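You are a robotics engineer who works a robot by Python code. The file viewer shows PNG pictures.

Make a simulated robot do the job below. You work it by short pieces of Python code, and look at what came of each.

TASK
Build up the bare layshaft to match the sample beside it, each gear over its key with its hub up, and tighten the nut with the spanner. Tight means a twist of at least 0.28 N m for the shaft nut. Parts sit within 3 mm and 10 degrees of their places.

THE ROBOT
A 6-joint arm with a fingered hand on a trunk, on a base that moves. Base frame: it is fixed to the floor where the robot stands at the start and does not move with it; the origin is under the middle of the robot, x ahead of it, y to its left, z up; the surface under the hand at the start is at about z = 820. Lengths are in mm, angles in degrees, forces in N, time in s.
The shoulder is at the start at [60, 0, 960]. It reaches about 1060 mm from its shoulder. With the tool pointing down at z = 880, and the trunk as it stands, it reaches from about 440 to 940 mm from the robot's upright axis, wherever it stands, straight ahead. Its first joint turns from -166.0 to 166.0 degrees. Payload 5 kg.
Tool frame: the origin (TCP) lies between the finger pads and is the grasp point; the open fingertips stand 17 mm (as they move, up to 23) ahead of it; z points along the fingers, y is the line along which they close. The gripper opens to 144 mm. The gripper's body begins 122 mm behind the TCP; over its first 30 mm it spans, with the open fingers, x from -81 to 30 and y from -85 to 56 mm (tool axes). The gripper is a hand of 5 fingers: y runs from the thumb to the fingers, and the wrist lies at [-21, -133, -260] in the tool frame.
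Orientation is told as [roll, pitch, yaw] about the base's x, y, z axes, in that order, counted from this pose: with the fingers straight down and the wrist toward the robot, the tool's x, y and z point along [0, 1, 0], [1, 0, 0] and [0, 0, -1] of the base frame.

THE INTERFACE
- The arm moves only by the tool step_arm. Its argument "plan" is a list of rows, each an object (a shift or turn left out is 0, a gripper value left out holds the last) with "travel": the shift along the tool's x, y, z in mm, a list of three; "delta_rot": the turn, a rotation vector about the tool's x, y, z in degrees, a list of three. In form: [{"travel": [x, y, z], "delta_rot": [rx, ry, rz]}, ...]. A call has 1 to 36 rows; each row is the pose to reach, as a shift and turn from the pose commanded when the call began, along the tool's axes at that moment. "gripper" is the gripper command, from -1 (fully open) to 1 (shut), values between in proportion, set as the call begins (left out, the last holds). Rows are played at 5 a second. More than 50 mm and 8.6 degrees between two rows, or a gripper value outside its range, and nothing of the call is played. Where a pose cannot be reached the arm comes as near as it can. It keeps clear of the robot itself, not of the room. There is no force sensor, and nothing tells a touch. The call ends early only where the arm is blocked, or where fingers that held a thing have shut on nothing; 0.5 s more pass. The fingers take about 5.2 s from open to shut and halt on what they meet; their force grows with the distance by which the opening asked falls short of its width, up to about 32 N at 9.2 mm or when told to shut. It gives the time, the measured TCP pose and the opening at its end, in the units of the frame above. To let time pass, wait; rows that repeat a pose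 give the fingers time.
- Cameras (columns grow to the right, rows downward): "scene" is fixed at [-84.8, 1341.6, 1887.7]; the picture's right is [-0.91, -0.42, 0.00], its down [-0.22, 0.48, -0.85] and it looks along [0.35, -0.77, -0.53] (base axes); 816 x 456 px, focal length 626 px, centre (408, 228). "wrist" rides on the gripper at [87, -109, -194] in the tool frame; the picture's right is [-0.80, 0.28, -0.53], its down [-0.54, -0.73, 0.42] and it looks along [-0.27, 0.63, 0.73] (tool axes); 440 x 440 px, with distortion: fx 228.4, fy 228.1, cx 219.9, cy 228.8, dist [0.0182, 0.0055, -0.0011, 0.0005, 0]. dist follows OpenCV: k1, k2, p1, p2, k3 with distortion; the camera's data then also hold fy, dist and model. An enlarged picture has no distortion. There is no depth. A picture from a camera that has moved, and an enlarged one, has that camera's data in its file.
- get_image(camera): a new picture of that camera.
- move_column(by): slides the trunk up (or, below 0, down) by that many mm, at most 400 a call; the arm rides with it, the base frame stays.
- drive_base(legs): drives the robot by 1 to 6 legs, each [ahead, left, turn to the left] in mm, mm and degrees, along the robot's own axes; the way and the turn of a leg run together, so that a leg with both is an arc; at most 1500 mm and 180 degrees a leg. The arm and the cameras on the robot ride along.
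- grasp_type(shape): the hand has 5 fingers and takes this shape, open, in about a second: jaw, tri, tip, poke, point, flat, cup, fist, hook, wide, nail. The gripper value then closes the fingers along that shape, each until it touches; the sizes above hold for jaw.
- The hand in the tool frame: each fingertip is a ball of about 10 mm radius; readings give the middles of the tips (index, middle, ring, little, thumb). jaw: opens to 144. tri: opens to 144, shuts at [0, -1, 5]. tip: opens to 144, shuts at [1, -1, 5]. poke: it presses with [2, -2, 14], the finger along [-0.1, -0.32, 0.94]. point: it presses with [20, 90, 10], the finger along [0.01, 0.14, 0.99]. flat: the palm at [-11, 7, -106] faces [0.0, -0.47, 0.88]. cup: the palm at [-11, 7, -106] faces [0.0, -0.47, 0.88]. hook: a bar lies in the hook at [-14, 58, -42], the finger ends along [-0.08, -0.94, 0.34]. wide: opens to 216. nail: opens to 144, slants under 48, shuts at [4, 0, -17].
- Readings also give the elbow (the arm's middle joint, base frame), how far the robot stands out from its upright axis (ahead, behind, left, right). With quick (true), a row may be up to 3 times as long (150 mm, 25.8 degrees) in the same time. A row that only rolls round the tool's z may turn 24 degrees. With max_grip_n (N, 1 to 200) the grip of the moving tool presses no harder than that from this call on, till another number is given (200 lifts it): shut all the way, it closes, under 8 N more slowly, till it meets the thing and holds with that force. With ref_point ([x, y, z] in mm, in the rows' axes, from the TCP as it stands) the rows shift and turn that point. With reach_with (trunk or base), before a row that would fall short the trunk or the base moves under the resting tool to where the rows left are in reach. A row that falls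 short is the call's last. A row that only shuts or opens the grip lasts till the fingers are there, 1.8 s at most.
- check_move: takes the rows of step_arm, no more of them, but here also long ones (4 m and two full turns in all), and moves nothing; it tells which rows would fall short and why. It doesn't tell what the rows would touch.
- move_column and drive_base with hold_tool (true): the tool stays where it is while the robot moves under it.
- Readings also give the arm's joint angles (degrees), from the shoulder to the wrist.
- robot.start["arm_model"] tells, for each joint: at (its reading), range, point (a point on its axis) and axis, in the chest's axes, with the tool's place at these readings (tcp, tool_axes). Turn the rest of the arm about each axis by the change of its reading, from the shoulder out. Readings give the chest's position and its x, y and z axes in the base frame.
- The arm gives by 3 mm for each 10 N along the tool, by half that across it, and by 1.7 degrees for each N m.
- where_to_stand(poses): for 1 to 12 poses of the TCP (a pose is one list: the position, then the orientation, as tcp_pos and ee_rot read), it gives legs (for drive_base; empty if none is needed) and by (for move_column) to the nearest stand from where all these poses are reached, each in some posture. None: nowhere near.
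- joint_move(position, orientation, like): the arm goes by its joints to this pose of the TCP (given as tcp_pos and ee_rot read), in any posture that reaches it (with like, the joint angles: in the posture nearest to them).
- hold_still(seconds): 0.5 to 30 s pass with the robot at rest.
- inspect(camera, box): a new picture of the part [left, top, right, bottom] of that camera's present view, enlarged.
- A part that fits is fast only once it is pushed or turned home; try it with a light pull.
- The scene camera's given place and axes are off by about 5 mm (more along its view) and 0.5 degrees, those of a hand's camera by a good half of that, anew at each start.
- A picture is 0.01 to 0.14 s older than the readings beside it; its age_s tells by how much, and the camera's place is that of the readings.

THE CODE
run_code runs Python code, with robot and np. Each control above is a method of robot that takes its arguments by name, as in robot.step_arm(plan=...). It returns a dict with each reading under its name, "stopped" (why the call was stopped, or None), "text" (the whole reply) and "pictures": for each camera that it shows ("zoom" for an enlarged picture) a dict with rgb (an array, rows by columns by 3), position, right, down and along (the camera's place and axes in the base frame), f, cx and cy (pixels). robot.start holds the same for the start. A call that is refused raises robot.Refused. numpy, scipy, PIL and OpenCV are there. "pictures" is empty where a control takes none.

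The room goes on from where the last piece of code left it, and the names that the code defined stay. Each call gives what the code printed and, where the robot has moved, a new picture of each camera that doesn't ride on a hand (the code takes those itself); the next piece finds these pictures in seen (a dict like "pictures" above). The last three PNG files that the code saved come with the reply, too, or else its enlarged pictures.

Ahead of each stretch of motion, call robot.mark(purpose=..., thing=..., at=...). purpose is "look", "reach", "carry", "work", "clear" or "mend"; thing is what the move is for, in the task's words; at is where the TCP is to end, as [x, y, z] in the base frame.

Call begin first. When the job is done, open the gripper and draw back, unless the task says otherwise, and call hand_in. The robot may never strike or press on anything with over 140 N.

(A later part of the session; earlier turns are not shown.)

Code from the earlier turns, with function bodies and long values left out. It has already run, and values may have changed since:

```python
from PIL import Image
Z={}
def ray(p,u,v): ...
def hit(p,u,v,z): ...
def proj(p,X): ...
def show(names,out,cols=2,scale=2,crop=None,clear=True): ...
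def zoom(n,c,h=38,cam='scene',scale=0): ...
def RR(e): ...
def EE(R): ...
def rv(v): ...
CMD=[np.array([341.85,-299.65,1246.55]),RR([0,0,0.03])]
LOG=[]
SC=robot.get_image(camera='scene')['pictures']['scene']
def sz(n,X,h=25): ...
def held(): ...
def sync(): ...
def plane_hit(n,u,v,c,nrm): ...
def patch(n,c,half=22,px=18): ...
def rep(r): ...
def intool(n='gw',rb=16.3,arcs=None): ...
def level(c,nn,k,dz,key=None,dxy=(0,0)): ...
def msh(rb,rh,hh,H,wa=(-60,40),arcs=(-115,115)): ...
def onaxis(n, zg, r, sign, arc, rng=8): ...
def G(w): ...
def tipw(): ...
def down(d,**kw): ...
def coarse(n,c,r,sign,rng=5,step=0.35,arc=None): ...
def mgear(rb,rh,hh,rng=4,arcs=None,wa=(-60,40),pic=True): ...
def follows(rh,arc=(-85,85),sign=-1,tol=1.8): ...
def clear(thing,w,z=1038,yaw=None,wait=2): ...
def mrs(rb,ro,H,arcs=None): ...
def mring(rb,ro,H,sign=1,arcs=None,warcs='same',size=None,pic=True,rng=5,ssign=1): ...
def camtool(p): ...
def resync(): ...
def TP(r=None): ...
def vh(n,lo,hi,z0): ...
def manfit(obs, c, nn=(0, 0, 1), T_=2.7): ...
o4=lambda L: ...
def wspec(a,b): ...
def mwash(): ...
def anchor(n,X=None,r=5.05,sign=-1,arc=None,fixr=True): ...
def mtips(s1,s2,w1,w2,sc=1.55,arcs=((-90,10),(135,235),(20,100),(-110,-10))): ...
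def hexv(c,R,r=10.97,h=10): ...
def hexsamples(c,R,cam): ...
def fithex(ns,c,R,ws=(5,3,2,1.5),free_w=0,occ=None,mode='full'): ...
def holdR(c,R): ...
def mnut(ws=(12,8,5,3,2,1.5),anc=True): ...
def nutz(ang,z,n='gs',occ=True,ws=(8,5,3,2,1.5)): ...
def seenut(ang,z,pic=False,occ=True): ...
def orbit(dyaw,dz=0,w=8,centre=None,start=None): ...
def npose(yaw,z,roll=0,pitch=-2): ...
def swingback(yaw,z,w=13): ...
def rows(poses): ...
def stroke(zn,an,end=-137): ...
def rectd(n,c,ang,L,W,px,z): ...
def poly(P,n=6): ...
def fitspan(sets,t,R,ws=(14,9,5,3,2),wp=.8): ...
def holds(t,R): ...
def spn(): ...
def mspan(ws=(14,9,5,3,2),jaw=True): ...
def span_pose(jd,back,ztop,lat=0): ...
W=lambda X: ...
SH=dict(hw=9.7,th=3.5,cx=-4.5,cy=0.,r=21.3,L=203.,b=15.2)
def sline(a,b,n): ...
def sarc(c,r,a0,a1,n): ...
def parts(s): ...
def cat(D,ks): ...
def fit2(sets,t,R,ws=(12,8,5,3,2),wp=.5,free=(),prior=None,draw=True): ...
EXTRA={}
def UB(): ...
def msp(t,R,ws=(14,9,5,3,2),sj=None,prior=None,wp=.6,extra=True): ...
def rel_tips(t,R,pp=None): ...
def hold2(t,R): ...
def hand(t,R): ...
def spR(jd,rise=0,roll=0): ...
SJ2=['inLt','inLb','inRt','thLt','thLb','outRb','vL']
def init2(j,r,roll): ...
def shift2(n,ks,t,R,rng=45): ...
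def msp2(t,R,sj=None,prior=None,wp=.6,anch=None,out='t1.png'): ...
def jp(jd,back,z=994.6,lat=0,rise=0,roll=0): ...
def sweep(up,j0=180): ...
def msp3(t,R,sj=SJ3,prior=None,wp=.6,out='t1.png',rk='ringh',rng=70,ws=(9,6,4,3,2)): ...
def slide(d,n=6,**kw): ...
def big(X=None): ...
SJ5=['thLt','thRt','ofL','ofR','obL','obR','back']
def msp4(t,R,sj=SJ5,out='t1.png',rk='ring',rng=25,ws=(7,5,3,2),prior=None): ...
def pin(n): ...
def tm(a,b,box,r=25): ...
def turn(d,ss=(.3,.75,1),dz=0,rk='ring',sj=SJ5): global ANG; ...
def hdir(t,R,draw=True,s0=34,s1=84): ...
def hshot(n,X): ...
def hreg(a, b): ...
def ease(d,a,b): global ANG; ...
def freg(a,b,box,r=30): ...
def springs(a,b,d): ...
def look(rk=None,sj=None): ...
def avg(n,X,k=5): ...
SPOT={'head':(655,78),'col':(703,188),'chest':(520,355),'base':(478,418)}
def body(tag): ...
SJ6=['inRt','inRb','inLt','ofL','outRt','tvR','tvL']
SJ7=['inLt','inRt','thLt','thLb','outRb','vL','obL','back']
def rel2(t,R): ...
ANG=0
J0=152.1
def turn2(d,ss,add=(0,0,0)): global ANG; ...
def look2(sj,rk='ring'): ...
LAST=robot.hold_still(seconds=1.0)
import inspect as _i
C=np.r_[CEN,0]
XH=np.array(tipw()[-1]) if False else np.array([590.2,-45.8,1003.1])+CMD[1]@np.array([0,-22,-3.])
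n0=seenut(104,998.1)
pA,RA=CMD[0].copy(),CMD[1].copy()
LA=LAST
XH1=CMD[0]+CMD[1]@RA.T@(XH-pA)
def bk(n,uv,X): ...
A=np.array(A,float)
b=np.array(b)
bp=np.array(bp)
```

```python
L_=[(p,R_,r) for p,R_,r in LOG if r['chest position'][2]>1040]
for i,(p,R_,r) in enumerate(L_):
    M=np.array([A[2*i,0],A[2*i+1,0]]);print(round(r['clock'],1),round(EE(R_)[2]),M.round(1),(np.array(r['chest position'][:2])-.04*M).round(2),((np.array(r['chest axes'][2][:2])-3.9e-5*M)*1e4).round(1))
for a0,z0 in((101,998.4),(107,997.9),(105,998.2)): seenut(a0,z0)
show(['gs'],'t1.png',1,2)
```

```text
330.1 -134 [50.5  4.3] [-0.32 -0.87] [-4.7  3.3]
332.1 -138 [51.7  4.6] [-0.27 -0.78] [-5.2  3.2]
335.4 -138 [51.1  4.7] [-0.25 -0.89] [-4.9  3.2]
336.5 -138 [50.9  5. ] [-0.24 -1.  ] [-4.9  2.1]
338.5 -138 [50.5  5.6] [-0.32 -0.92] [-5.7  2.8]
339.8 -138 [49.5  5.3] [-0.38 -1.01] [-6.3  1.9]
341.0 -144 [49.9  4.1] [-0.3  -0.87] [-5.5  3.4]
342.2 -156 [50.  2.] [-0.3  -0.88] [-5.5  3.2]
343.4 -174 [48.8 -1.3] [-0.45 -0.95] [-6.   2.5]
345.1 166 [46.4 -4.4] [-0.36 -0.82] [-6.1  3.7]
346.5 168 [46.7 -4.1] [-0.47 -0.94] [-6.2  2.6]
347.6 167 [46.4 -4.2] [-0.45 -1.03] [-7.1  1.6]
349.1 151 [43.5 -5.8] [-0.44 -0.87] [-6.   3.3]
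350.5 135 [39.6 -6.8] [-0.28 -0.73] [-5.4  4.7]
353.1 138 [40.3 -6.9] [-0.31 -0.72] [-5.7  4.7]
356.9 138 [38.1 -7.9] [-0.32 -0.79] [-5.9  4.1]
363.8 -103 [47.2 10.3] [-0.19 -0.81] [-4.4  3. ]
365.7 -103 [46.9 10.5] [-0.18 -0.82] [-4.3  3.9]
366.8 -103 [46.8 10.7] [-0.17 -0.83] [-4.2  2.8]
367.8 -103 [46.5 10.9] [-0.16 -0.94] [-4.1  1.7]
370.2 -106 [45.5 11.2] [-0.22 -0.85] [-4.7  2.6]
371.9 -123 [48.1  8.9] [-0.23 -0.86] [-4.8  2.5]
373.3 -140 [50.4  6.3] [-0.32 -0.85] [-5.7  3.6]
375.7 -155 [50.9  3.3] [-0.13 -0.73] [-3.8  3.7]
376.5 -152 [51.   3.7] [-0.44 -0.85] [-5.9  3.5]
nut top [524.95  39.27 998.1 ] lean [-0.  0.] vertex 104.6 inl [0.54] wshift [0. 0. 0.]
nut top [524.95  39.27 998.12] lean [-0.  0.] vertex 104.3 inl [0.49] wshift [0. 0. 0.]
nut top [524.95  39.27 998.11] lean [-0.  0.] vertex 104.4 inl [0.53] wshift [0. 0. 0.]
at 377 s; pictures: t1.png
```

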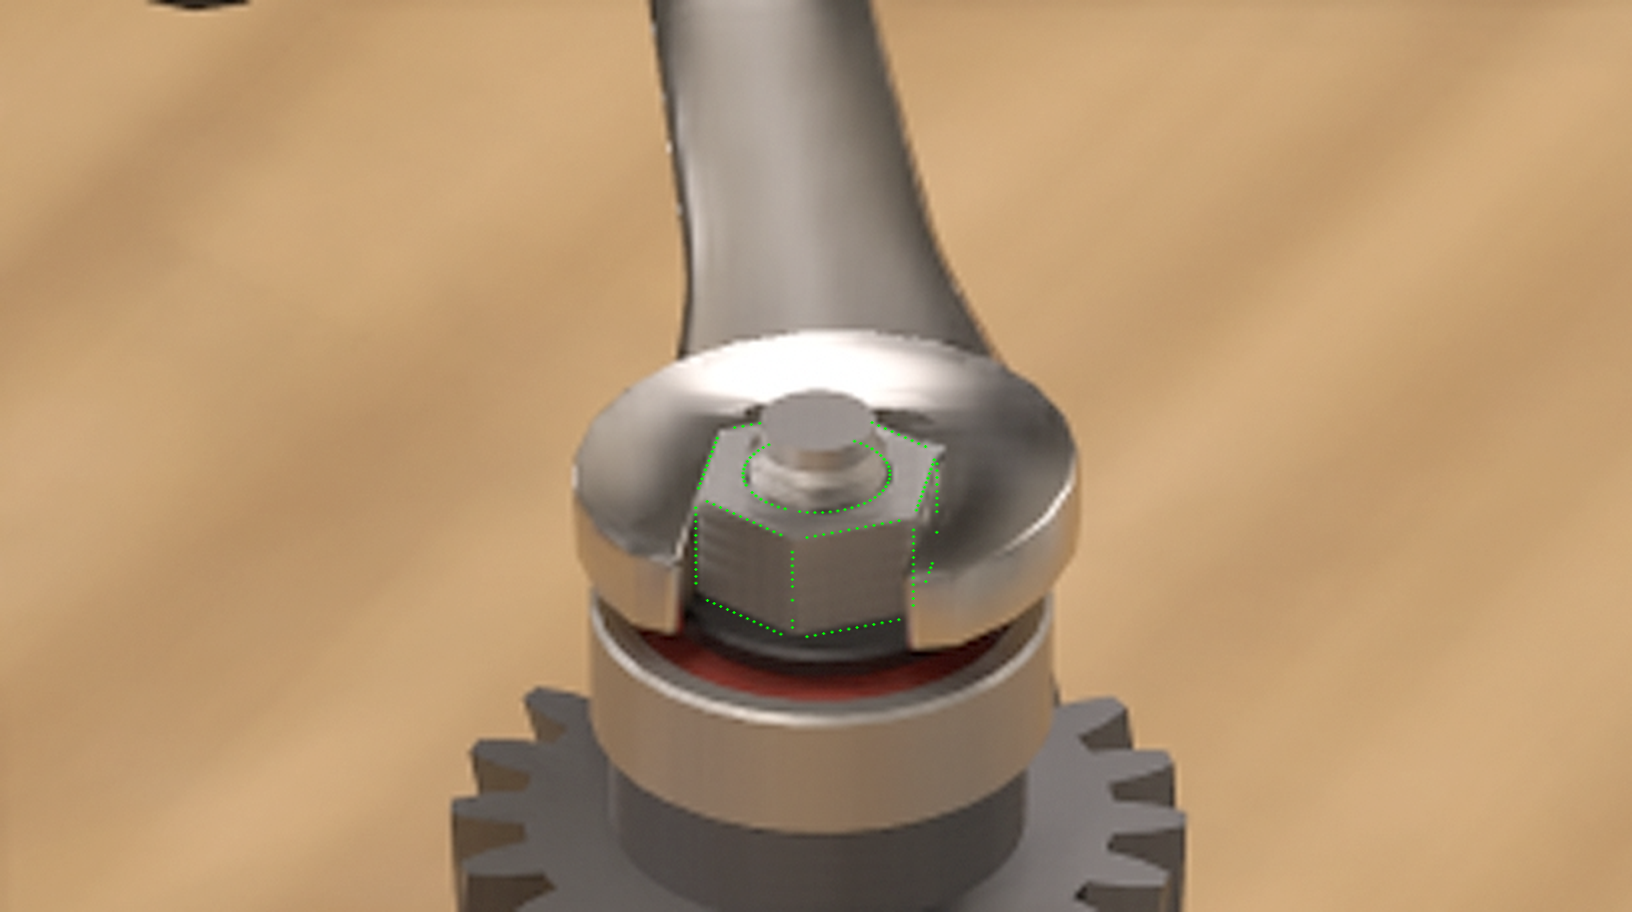

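```python
turn2(4.8,(.25,.55,.8,.95,1))
def meas(tag,ref='1'):
    hshot('h'+tag,XH);body(tag);pin('p'+tag)
    print('head',freg('head'+ref,'head'+tag,(350,130,730,440)),'col',freg('col'+ref,'col'+tag,(90,30,750,400)),'chest',freg('chest'+ref,'chest'+tag,(320,10,800,120)),'base',freg('base'+ref,'base'+tag,(340,20,800,440)))
    for nm,uv,X,box in(('thumb joint',(373,256),XH,(300,200,445,315)),('thumb base',(275,60),XH+[0,0,40],(175,10,360,110)),('tip',(535,250),XH,(480,200,590,305))):
        X=bk('h0',uv,X);X1=CMD[0]+CMD[1]@RA.T@(X-pA);c=proj(Z['h0'],X1)-proj(Z['h0'],X);m=freg('h0','h'+tag,box,int(abs(c).max())+25);print(nm,c,m,'more lag than at h0, mm',(c-m)[0]/5.48)
    p,R_=CMD;el=np.array(LAST['elbow']);M=9.81*(6.2*el+3.6*(p+R_@np.array([-21,-133,-260.]))+1.3*(p+R_@np.array([-20,-40,-130.])))[:2]/1000
    print('M',M,'res',np.array(LAST['chest position'][:2])-.04*M)
meas('2')
print(seenut(J0-ANG+1.2,998.1))
t,R=look2(SJ5,rk=None)
```

```text
t 377.8 tcp [566.1, -54.7, 986.6] [4.4, -8.0, -156.8] err [ 0.47  0.16 -0.22] [-0.14 -0.07 -0.01] w 10.2 
  tips [[3.7, 16.8, -13.9], [4.3, -18.3, -17.3]] world [[553.7, -62.9, 1002.9], [586.2, -49.3, 1001.5]] q [-4, 37, 0, 72, -79, 149, 101]
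head [-1.24 -0.48] col [-0.97 -0.55] chest [-0.29 -0.21] base [-0.31 -0.01]
thumb joint [22.06 -2.36] [18.47 -4.94] more lag than at h0, mm 0.6552223253938855
thumb base [22.54 -3.92] [18.41 -8.2 ] more lag than at h0, mm 0.7530564400330304
tip [21.91  0.75] [19.69 -0.61] more lag than at h0, mm 0.4047422825814746
M [51.05  2.75] res [-0.24 -0.81]
nut top [524.95  39.27 998.11] lean [-0.  0.] vertex 101.9 inl [0.55] wshift [0. 0. 0.]
(np.float64(998.1088823347117), np.float64(101.89149062420026))
jaw [525.56  37.11 992.11] dir 101.9 ring [ 615.07 -145.9   994.99] rise 0.8 roll -1.7 inl [0.76, 0.97] ws [ 0.3  -0.82 -0.09] {}
back 2.24 lat -0.16 z 992.11 grip shift [ 0.39 -1.28  0.38]
ANG 51.199999999999996 lag 0.97 tool err [ 0.03 -0.52  0.15] index px [ 3.68 -1.08] [0.0015, 0.0004, 1.0]
at 378 s; pictures: scene, t1.png, t2.png, t3.png
```

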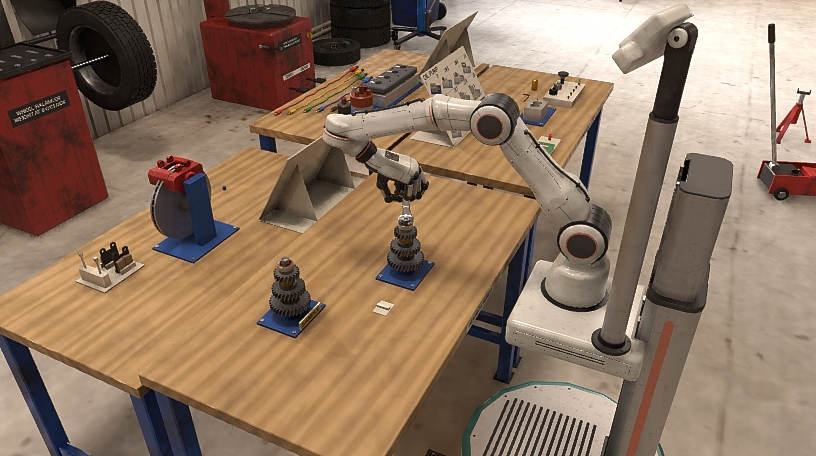

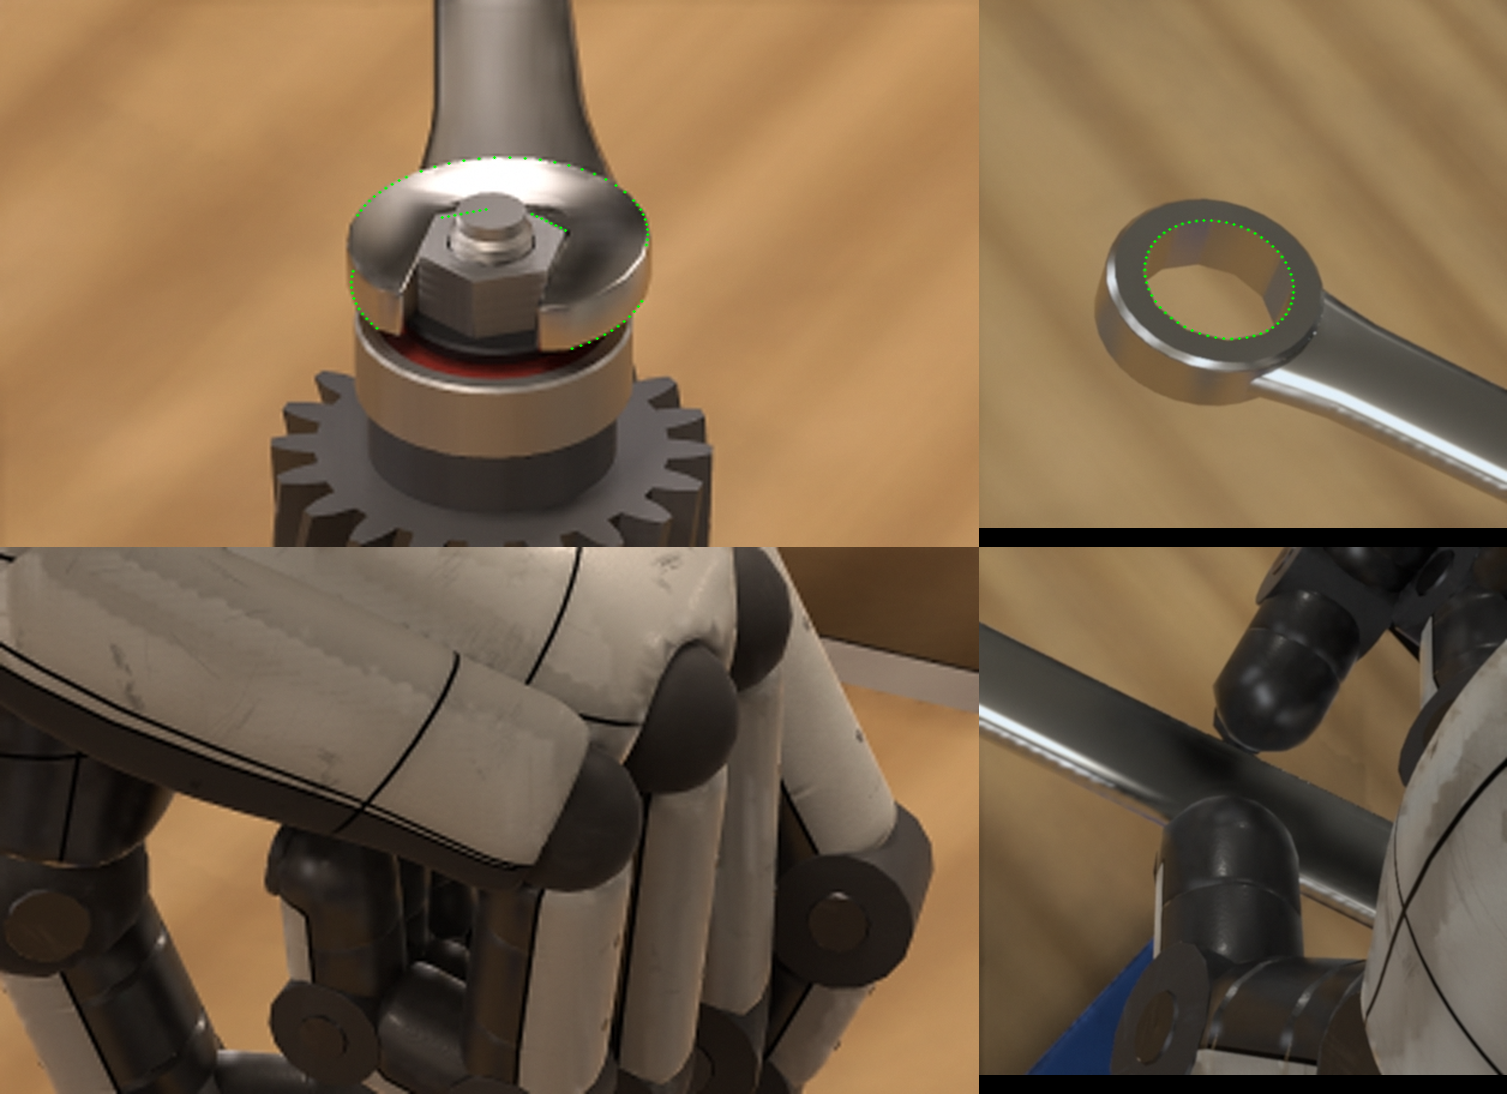

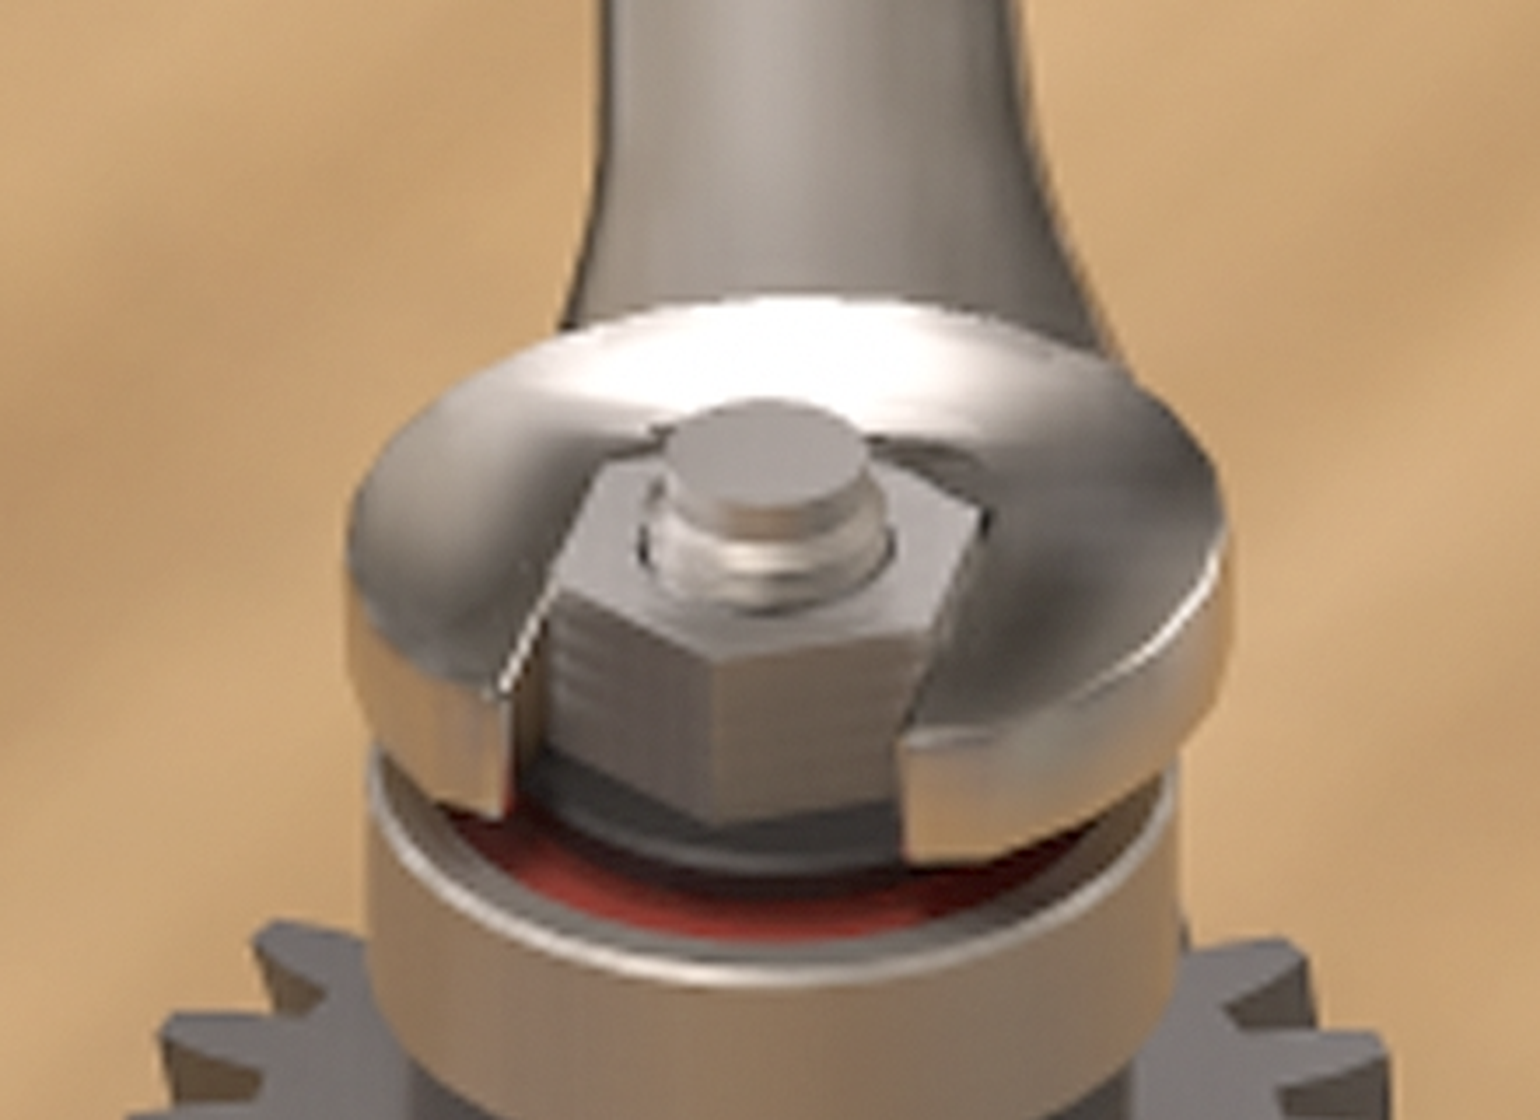

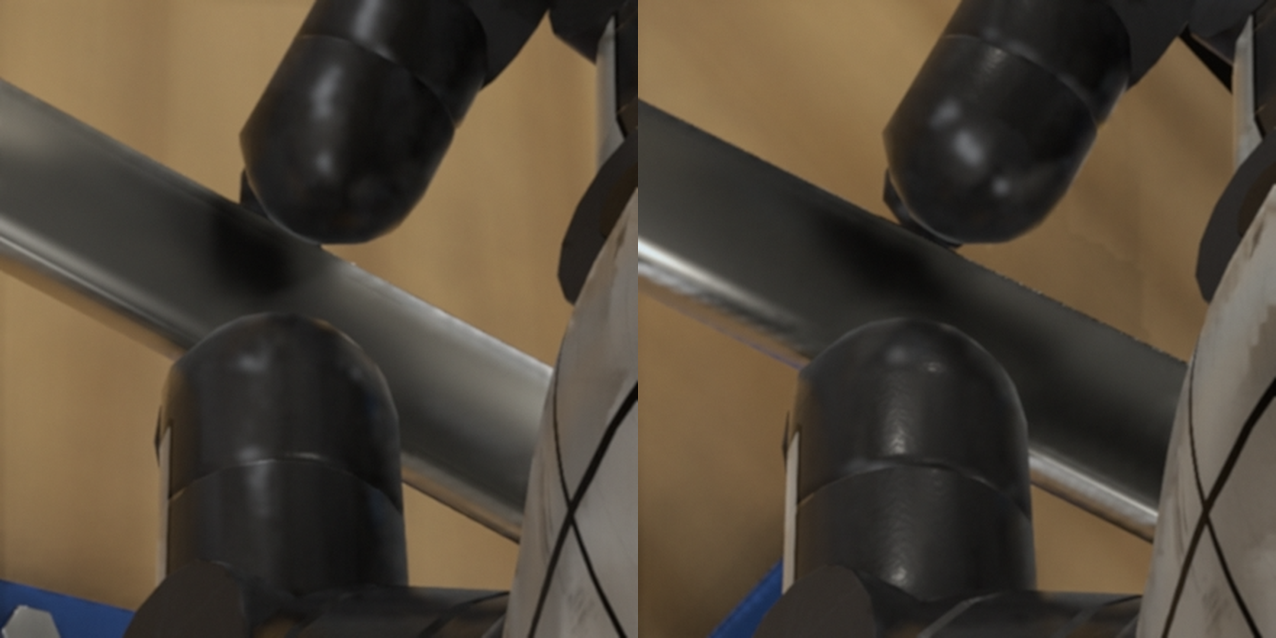

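```python
def bodyd(a,b):
    h=freg('head'+a,'head'+b,(350,130,730,440));c=freg('col'+a,'col'+b,(90,30,750,400));s=freg('base'+a,'base'+b,(340,20,800,440))
    y=np.array([h[0]*1100,c[0]*1310,s[0]*1950])/7517;q=np.linalg.lstsq(np.c_[np.ones(3),[1.52,1.19,.2]],y,rcond=None)[0]
    dM=(MM[b]-MM[a])@np.array([-.91,-.42])
    print(a,b,'head',h,'col',c,'base',s,'shift %.3f mm tilt %.3f mrad = %.2f Nm, gravity %.2f, load %.2f'%(q[0],q[1],q[1]/.041,dM,dM-q[1]/.041))
def Mnow():
    p,R_=CMD;el=np.array(LAST['elbow']);return 9.81*(6.2*el+3.6*(p+R_@np.array([-21,-133,-260.]))+1.3*(p+R_@np.array([-20,-40,-130.])))[:2]/1000
MM={'0':A[-4:-2,0],'1':A[-2:,0],'2':Mnow()}
robot.mark(purpose='work',thing='shaft nut',at=list(map(float,C+rv([0,0,-25])@(CMD[0]-C))))
turn2(10,(.1,.3,.55,.8,.94,1))
body('3');MM['3']=Mnow()
for k in '023':bodyd('1',k)
print('res',np.array(LAST['chest position'][:2])-.04*Mnow())
print(seenut(J0-ANG+1.2,998.1))
t,R=look2(SJ5,rk=None)
```

```text
clock: 379.5
tcp_pos: [548.5, -59.8, 987.2]
ee_rot: [4.4, -8.2, -166.5]
grip_width: 0.0
shape: nail
fingertips: [[5.5, 8.3, -14.6], [-13.1, -6.3, -69.5], [-36.5, -10.3, -80.1], [-52.4, -12.0, -89.2], [3.9, -11.5, -18.2]]
joint angles: [-1.6, 36.4, 0.0, 72.7, -76.7, 152.3, 104.8]
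elbow: [300.0, 8.2, 1323.2]
joints allow a turn about the tool's z of: [60.0, -160.0]
trunk travel left (down, up): [-468.0, 122.0]
robot x, y, heading: [2.6, 2.2, 0.3]
stands out: [766.0, 319.0, 319.0, 319.0]
chest position: [1.6, -0.8, 1058.5]
chest axes: [[1.0, -0.0001, -0.0014], [0.0001, 1.0, -0.0004], [0.0014, 0.0004, 1.0]]
stopped in row 6: the held thing left the tool; the commanded pose is now the measured one
t 379.5 tcp [548.5, -59.8, 987.2] [4.4, -8.2, -166.5] err [-0.25  0.7   0.38] [-0.19  0.15  0.29] w 0.0 stopped in row 6: the held thing left the tool; the commanded pose is now the measured one
  tips [[5.5, 8.3, -14.6], [3.9, -11.5, -18.2]] world [[543.6, -65.5, 1003.2], [562.7, -59.0, 1003.8]] q [-2, 36, 0, 73, -77, 152, 105]
Traceback (most recent call last):
  File "code168", line 10, in <module>
    turn2(10,(.1,.3,.55,.8,.94,1))
    ~~~~~^^^^^^^^^^^^^^^^^^^^^^^^^
  File "code157", line 7, in turn2
    play([(C+rv([0,0,-d*a])@(p0-C),rv([0,0,-d*a])@R0_) for a in ss]);ANG+=d
    ~~~~^^^^^^^^^^^^^^^^^^^^^^^^^^^^^^^^^^^^^^^^^^^^^^^^^^^^^^^^^^^^
  File "code12", line 19, in play
    if r['stopped']: print(r['text']); rep(r); raise RuntimeError('stopped')
                                               ^^^^^^^^^^^^^^^^^^^^^^^^^^^^^
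RuntimeError: stopped
at 380 s; pictures: scene
```

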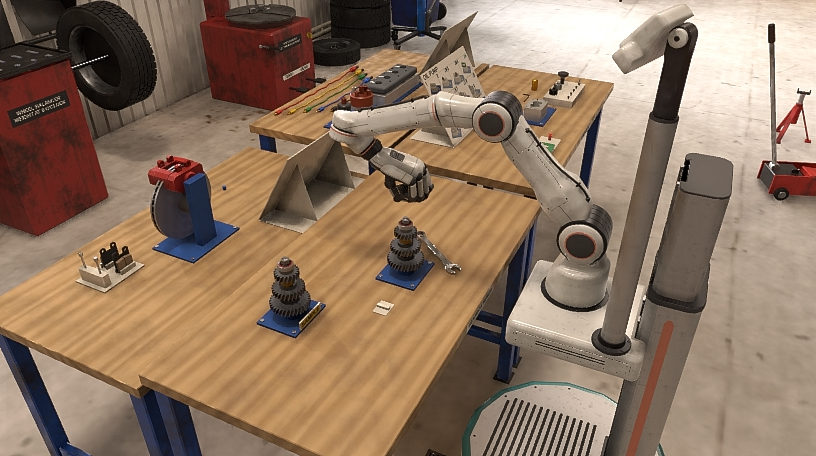

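```python
CMD[:]=[np.array(LAST['tcp_pos']),RR(LAST['ee_rot'])]
body('3');MM['3']=Mnow()
for k in '012':bodyd('3',k)
for a0 in(92,98):print(seenut(a0,998.1,occ=False))
zoom('a',(425,252),42);zoom('b',(452,268),14.5);zoom('c',(425,238),14.5)
w=robot.get_image(camera='wrist')['pictures']['wrist'];Z['w']=w
show(['a','b','c','gs'],'t1.png',2,1);show(['w'],'t2.png',1,2)
```

```text
3 0 head [-3.18  0.01] col [-2.13 -0.2 ] base [-0.54  0.08] shift -0.089 mm tilt -0.243 mrad = -5.94 Nm, gravity -1.15, load 4.79
3 1 head [-0.98  0.17] col [-0.51  0.12] base [-0.06 -0.04] shift 0.007 mm tilt -0.092 mrad = -2.25 Nm, gravity -1.48, load 0.77
3 2 head [-2.22 -0.29] col [-1.53 -0.4 ] base [-0.36 -0.06] shift -0.058 mm tilt -0.176 mrad = -4.28 Nm, gravity -1.09, load 3.20
nut top [524.95  39.27 998.16] lean [-0.  0.] vertex 92.2 inl [0.67] wshift [0. 0. 0.]
(np.float64(998.1618072080073), np.float64(92.2097551840562))
nut top [524.95  39.27 998.16] lean [-0.  0.] vertex 92.2 inl [0.68] wshift [0. 0. 0.]
(np.float64(998.1637737016906), np.float64(92.17613646670776))
at 380 s; pictures: t1.png, t2.png
```

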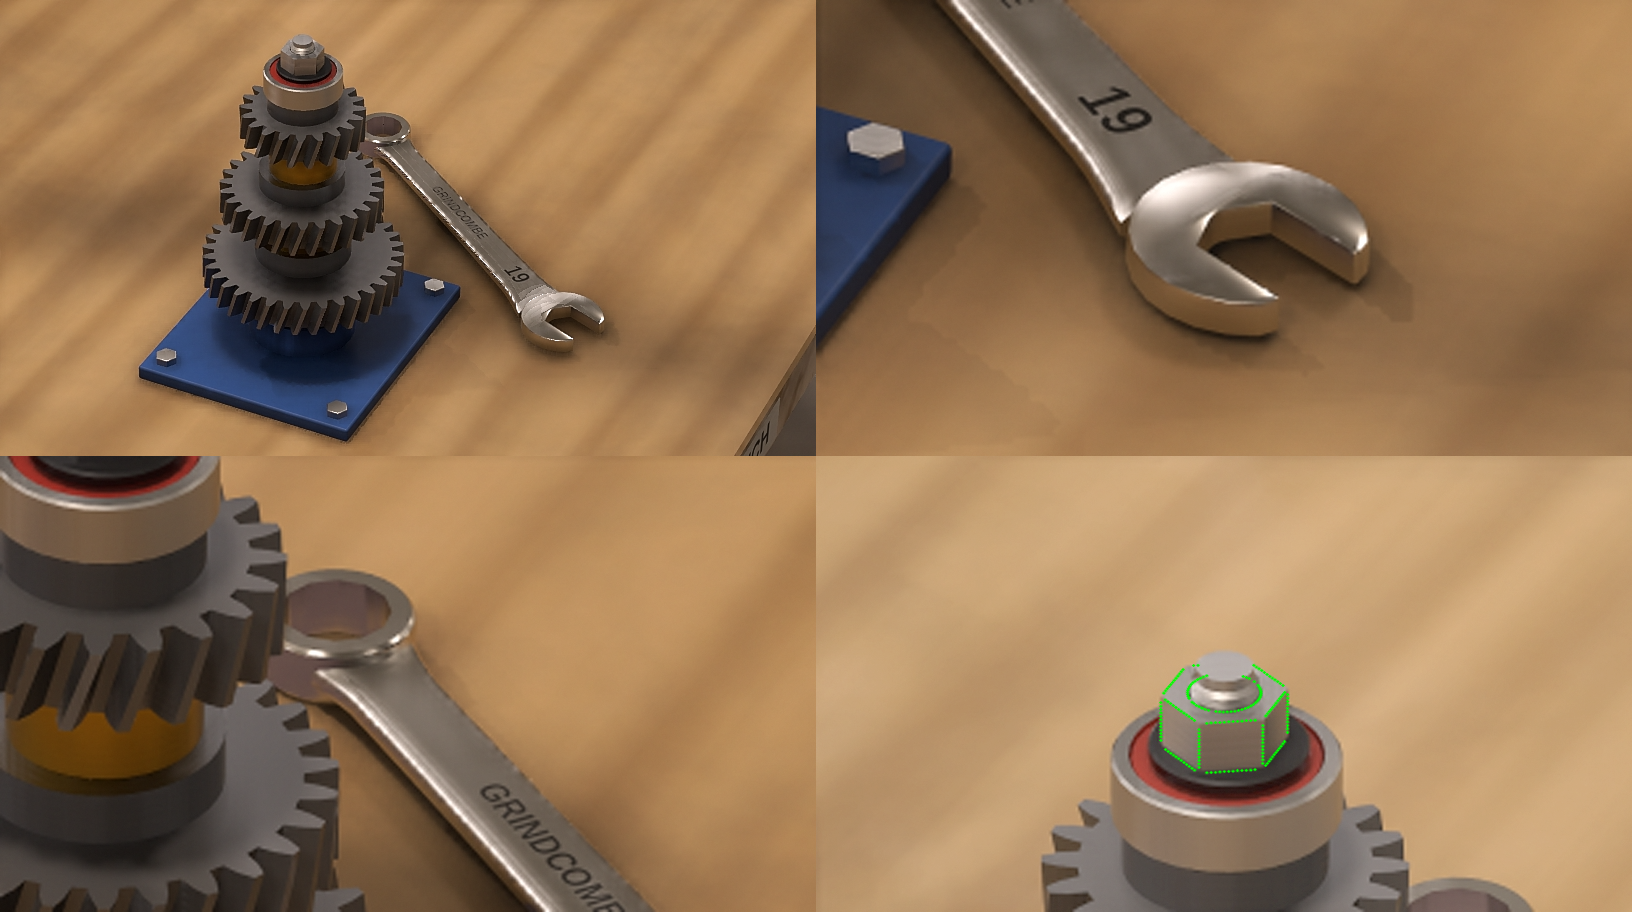

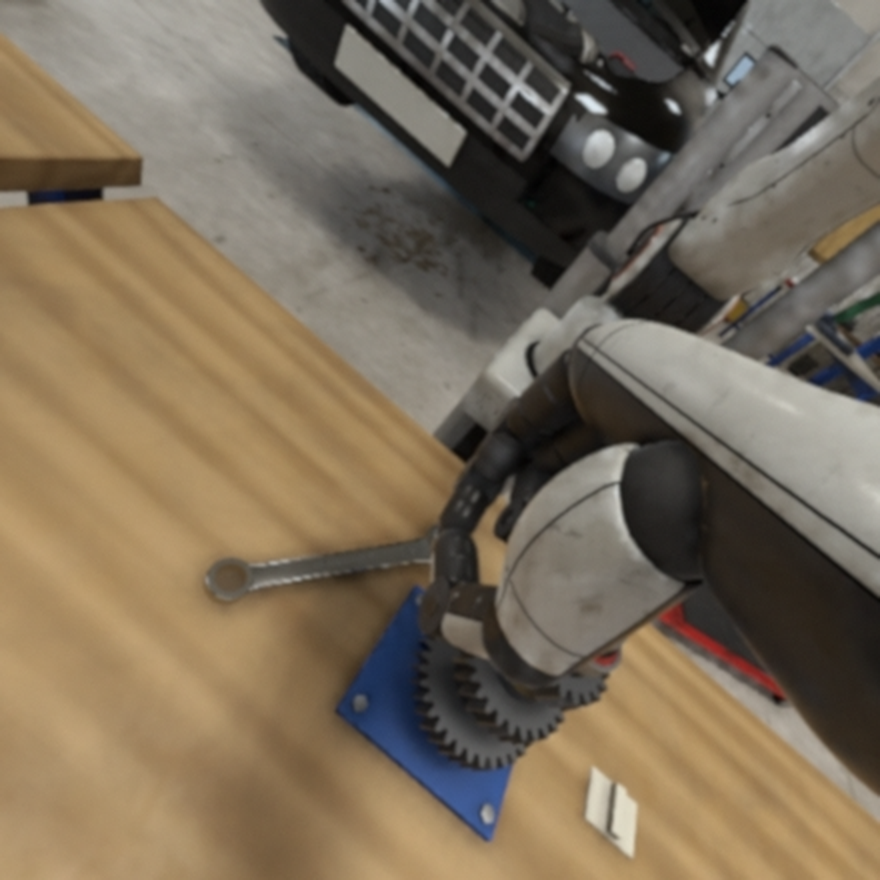

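```python
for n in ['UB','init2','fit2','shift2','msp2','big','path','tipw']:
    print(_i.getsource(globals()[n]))
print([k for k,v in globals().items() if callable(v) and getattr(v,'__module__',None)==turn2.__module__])
print(SJ2,SJ5,SJ6,SJ7)
for i,(p,R_,r) in enumerate(LOG):
    if r['clock']>255 and r['clock']<340: print(i,round(r['clock'],1),r['shape'],EE(R_).round(1),p.round(1),r['tcp_pos'],r['grip_width'],r['fingertips'][0],r['fingertips'][4],r['chest position'][2])
```

```text
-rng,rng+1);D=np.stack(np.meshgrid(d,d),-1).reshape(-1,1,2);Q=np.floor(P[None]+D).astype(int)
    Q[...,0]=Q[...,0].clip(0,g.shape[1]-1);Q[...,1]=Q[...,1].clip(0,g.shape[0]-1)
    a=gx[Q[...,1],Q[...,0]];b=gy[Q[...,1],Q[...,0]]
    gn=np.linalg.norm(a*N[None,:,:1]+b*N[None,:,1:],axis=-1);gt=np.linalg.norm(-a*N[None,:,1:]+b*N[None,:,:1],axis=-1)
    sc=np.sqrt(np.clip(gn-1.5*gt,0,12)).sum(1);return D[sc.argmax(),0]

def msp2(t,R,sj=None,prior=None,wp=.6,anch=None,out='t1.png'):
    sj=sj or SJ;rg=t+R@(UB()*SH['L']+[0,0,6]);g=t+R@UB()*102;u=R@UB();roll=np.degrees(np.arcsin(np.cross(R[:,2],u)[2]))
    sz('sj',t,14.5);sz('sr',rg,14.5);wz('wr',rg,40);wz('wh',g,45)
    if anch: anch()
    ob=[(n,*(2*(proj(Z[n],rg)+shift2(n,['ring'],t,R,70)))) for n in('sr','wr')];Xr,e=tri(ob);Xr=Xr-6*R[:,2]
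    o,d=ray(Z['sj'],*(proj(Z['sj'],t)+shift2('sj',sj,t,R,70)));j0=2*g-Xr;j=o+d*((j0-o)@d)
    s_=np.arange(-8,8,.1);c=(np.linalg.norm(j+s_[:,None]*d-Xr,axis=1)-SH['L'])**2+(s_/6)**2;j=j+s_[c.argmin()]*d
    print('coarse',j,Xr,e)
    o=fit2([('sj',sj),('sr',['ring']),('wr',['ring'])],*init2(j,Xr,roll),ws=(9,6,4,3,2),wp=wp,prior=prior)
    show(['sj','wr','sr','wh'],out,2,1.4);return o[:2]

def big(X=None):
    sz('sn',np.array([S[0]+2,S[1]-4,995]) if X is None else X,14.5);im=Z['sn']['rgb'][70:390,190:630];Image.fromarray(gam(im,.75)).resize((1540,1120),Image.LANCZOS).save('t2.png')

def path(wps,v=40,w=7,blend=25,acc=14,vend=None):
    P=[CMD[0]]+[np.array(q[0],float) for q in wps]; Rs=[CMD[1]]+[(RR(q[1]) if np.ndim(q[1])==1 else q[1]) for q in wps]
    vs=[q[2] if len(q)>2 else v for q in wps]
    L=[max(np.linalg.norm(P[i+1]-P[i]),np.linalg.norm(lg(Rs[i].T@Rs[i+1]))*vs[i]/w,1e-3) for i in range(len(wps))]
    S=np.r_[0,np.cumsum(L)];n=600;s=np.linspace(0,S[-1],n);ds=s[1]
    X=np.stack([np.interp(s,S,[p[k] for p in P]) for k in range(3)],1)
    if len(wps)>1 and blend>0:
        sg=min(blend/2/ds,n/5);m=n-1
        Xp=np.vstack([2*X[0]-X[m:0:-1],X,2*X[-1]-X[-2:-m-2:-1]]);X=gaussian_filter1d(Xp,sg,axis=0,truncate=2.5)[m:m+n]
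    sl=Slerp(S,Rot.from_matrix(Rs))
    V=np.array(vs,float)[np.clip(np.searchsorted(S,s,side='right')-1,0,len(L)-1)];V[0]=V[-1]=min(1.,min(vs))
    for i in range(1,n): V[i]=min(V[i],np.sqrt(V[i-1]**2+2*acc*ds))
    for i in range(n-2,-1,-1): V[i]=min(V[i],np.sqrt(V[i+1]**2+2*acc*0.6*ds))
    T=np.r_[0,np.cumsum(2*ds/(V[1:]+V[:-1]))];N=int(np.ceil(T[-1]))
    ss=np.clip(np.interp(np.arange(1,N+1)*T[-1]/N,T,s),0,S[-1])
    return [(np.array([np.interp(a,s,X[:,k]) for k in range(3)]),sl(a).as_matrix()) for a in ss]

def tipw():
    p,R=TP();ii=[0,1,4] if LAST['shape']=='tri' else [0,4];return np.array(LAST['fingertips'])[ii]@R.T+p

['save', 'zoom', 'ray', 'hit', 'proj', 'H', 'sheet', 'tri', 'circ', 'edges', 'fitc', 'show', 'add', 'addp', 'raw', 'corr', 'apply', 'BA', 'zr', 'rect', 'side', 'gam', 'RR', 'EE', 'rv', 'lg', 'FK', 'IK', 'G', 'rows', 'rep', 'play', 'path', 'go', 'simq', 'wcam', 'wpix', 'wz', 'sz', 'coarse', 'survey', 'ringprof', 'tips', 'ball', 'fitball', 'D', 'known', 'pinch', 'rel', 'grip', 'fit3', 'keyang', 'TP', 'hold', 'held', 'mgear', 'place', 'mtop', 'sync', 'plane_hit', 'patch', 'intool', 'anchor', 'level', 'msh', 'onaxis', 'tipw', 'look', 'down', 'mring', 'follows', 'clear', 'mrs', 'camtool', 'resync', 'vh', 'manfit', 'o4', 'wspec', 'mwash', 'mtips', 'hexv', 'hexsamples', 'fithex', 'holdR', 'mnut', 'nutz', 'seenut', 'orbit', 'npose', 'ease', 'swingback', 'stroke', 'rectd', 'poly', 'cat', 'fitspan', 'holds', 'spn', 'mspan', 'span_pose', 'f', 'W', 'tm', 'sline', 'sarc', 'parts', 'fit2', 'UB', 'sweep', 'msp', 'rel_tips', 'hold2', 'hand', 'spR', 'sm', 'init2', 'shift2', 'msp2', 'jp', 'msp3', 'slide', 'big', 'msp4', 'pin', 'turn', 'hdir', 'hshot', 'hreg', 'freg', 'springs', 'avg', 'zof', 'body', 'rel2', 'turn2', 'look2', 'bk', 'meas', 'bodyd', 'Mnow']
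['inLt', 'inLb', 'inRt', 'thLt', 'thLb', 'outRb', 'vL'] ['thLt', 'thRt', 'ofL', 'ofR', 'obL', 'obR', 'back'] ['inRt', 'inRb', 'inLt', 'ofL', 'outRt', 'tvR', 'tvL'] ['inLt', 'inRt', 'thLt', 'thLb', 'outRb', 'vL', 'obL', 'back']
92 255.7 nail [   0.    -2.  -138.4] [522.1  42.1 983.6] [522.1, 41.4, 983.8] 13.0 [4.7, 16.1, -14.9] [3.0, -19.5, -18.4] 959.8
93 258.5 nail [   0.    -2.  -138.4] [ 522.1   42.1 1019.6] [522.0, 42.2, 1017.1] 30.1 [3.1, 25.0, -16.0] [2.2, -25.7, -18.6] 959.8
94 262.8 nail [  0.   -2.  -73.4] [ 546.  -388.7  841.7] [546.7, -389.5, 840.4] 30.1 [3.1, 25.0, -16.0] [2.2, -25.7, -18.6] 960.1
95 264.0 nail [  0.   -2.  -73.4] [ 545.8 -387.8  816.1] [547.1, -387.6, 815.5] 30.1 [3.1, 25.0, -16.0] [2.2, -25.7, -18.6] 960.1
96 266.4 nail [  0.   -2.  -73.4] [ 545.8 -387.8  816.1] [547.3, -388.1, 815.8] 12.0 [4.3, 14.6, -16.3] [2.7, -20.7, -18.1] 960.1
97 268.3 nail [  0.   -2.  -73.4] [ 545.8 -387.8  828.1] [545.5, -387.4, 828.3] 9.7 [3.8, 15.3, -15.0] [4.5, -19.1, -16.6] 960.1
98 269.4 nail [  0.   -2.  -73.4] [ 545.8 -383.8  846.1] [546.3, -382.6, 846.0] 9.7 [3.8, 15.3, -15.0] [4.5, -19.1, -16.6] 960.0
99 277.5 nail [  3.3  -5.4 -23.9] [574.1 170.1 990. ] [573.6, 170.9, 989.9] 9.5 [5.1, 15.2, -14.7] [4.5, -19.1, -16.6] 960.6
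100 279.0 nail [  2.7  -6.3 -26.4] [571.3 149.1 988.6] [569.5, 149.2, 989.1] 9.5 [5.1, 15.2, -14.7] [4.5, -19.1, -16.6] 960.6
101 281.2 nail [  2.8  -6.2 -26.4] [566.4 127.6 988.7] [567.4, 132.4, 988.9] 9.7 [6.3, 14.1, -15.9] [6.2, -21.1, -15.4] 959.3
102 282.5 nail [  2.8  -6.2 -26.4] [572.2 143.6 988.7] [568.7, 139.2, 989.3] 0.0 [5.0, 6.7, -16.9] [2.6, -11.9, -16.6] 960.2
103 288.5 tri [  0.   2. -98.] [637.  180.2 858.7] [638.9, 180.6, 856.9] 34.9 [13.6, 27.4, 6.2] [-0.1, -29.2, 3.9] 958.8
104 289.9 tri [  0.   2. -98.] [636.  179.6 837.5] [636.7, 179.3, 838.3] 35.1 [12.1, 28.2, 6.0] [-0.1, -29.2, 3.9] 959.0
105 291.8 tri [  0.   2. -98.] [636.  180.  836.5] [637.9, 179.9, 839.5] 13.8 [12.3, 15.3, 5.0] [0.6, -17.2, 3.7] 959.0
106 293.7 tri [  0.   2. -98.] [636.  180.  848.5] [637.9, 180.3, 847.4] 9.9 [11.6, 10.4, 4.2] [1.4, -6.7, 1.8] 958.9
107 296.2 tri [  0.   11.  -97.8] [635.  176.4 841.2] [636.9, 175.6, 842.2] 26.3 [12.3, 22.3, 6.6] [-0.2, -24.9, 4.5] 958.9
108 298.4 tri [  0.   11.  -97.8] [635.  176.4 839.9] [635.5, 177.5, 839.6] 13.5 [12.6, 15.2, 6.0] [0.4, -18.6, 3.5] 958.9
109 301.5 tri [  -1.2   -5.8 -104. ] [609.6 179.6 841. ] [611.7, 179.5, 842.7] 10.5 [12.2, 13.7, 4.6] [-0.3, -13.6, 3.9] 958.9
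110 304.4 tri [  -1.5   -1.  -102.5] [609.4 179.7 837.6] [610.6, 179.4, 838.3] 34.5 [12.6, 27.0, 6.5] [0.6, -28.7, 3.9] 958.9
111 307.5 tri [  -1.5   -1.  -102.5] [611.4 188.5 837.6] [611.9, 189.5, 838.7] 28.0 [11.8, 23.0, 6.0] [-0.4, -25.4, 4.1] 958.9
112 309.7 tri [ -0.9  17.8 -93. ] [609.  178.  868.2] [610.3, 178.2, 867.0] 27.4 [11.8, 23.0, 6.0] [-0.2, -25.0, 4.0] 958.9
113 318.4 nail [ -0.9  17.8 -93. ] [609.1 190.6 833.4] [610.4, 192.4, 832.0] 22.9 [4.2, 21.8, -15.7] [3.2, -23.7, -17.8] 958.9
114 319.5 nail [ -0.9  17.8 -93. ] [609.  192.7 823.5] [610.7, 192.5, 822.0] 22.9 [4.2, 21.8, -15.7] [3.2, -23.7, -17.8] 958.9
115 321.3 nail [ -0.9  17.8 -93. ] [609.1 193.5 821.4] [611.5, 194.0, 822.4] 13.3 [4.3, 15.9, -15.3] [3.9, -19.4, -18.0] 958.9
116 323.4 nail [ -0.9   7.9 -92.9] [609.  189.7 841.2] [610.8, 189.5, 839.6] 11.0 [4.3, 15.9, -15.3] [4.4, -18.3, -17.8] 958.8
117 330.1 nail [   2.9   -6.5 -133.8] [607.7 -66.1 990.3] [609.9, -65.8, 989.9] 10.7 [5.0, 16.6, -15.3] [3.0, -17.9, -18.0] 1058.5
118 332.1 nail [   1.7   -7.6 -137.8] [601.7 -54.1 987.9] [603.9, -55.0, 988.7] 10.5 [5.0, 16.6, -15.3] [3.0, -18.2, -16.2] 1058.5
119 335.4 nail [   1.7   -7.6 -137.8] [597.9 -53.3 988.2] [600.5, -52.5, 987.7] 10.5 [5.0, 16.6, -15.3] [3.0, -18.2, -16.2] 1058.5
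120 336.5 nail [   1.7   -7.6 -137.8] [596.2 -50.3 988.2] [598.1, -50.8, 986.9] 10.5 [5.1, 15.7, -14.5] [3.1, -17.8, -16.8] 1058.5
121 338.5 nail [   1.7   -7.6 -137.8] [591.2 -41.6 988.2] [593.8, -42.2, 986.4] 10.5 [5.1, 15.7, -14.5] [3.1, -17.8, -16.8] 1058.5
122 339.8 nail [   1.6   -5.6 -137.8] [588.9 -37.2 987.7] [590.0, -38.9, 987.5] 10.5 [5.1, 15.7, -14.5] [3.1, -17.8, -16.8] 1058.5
at 380 s; pictures: none, as the robot has not moved
```

```python
import linecache
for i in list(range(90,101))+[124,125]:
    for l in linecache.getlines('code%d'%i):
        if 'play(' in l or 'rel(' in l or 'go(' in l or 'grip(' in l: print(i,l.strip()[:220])
print(EXTRA.keys())
SHF=dict(SH);EXF=dict(EXTRA)
SH.update(b=-SHF['b'],cy=-SHF['cy'])
sz('sj',hit(SC,452,268,824.3),14.5)
j=hit(Z['b'],1290-816,250,824.3+3.6)-[0,0,3.6];r_=hit(Z['c'],342,608-456,833)-[0,0,6];print(j,r_,np.linalg.norm(j-r_))
t,R=init2(j,r_,0)
SJ8=['inLt','inLb','inRt','thLt','thLb','outRb','vL','back']
t,R=msp2(t,R,sj=SJ8)
t,R,s_=fit2([('sj',SJ8),('sr',['ring']),('wr',['ring'])],t,R,ws=(4,3,2,1.5),free=('b','cy'),wp=.8,draw=False)
Z['st']=robot.start['pictures']['scene'];im=Z['st']['rgb'][160:225,420:520];Image.fromarray(im).resize((1200,780),Image.LANCZOS).save('t2.png')
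```

```text
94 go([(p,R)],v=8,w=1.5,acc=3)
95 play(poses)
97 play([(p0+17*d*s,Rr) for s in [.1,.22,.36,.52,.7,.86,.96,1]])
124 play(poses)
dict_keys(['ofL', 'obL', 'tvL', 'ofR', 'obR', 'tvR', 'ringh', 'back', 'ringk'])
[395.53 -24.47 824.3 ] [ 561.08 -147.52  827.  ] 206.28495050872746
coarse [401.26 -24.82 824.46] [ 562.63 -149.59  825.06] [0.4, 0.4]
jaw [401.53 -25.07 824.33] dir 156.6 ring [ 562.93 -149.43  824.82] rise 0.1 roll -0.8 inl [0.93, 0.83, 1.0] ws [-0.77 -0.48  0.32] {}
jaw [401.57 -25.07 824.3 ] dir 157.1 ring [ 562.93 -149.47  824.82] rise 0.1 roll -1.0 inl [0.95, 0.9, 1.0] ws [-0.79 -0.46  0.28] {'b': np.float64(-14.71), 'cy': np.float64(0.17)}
at 380 s; pictures: t1.png, t2.png
```

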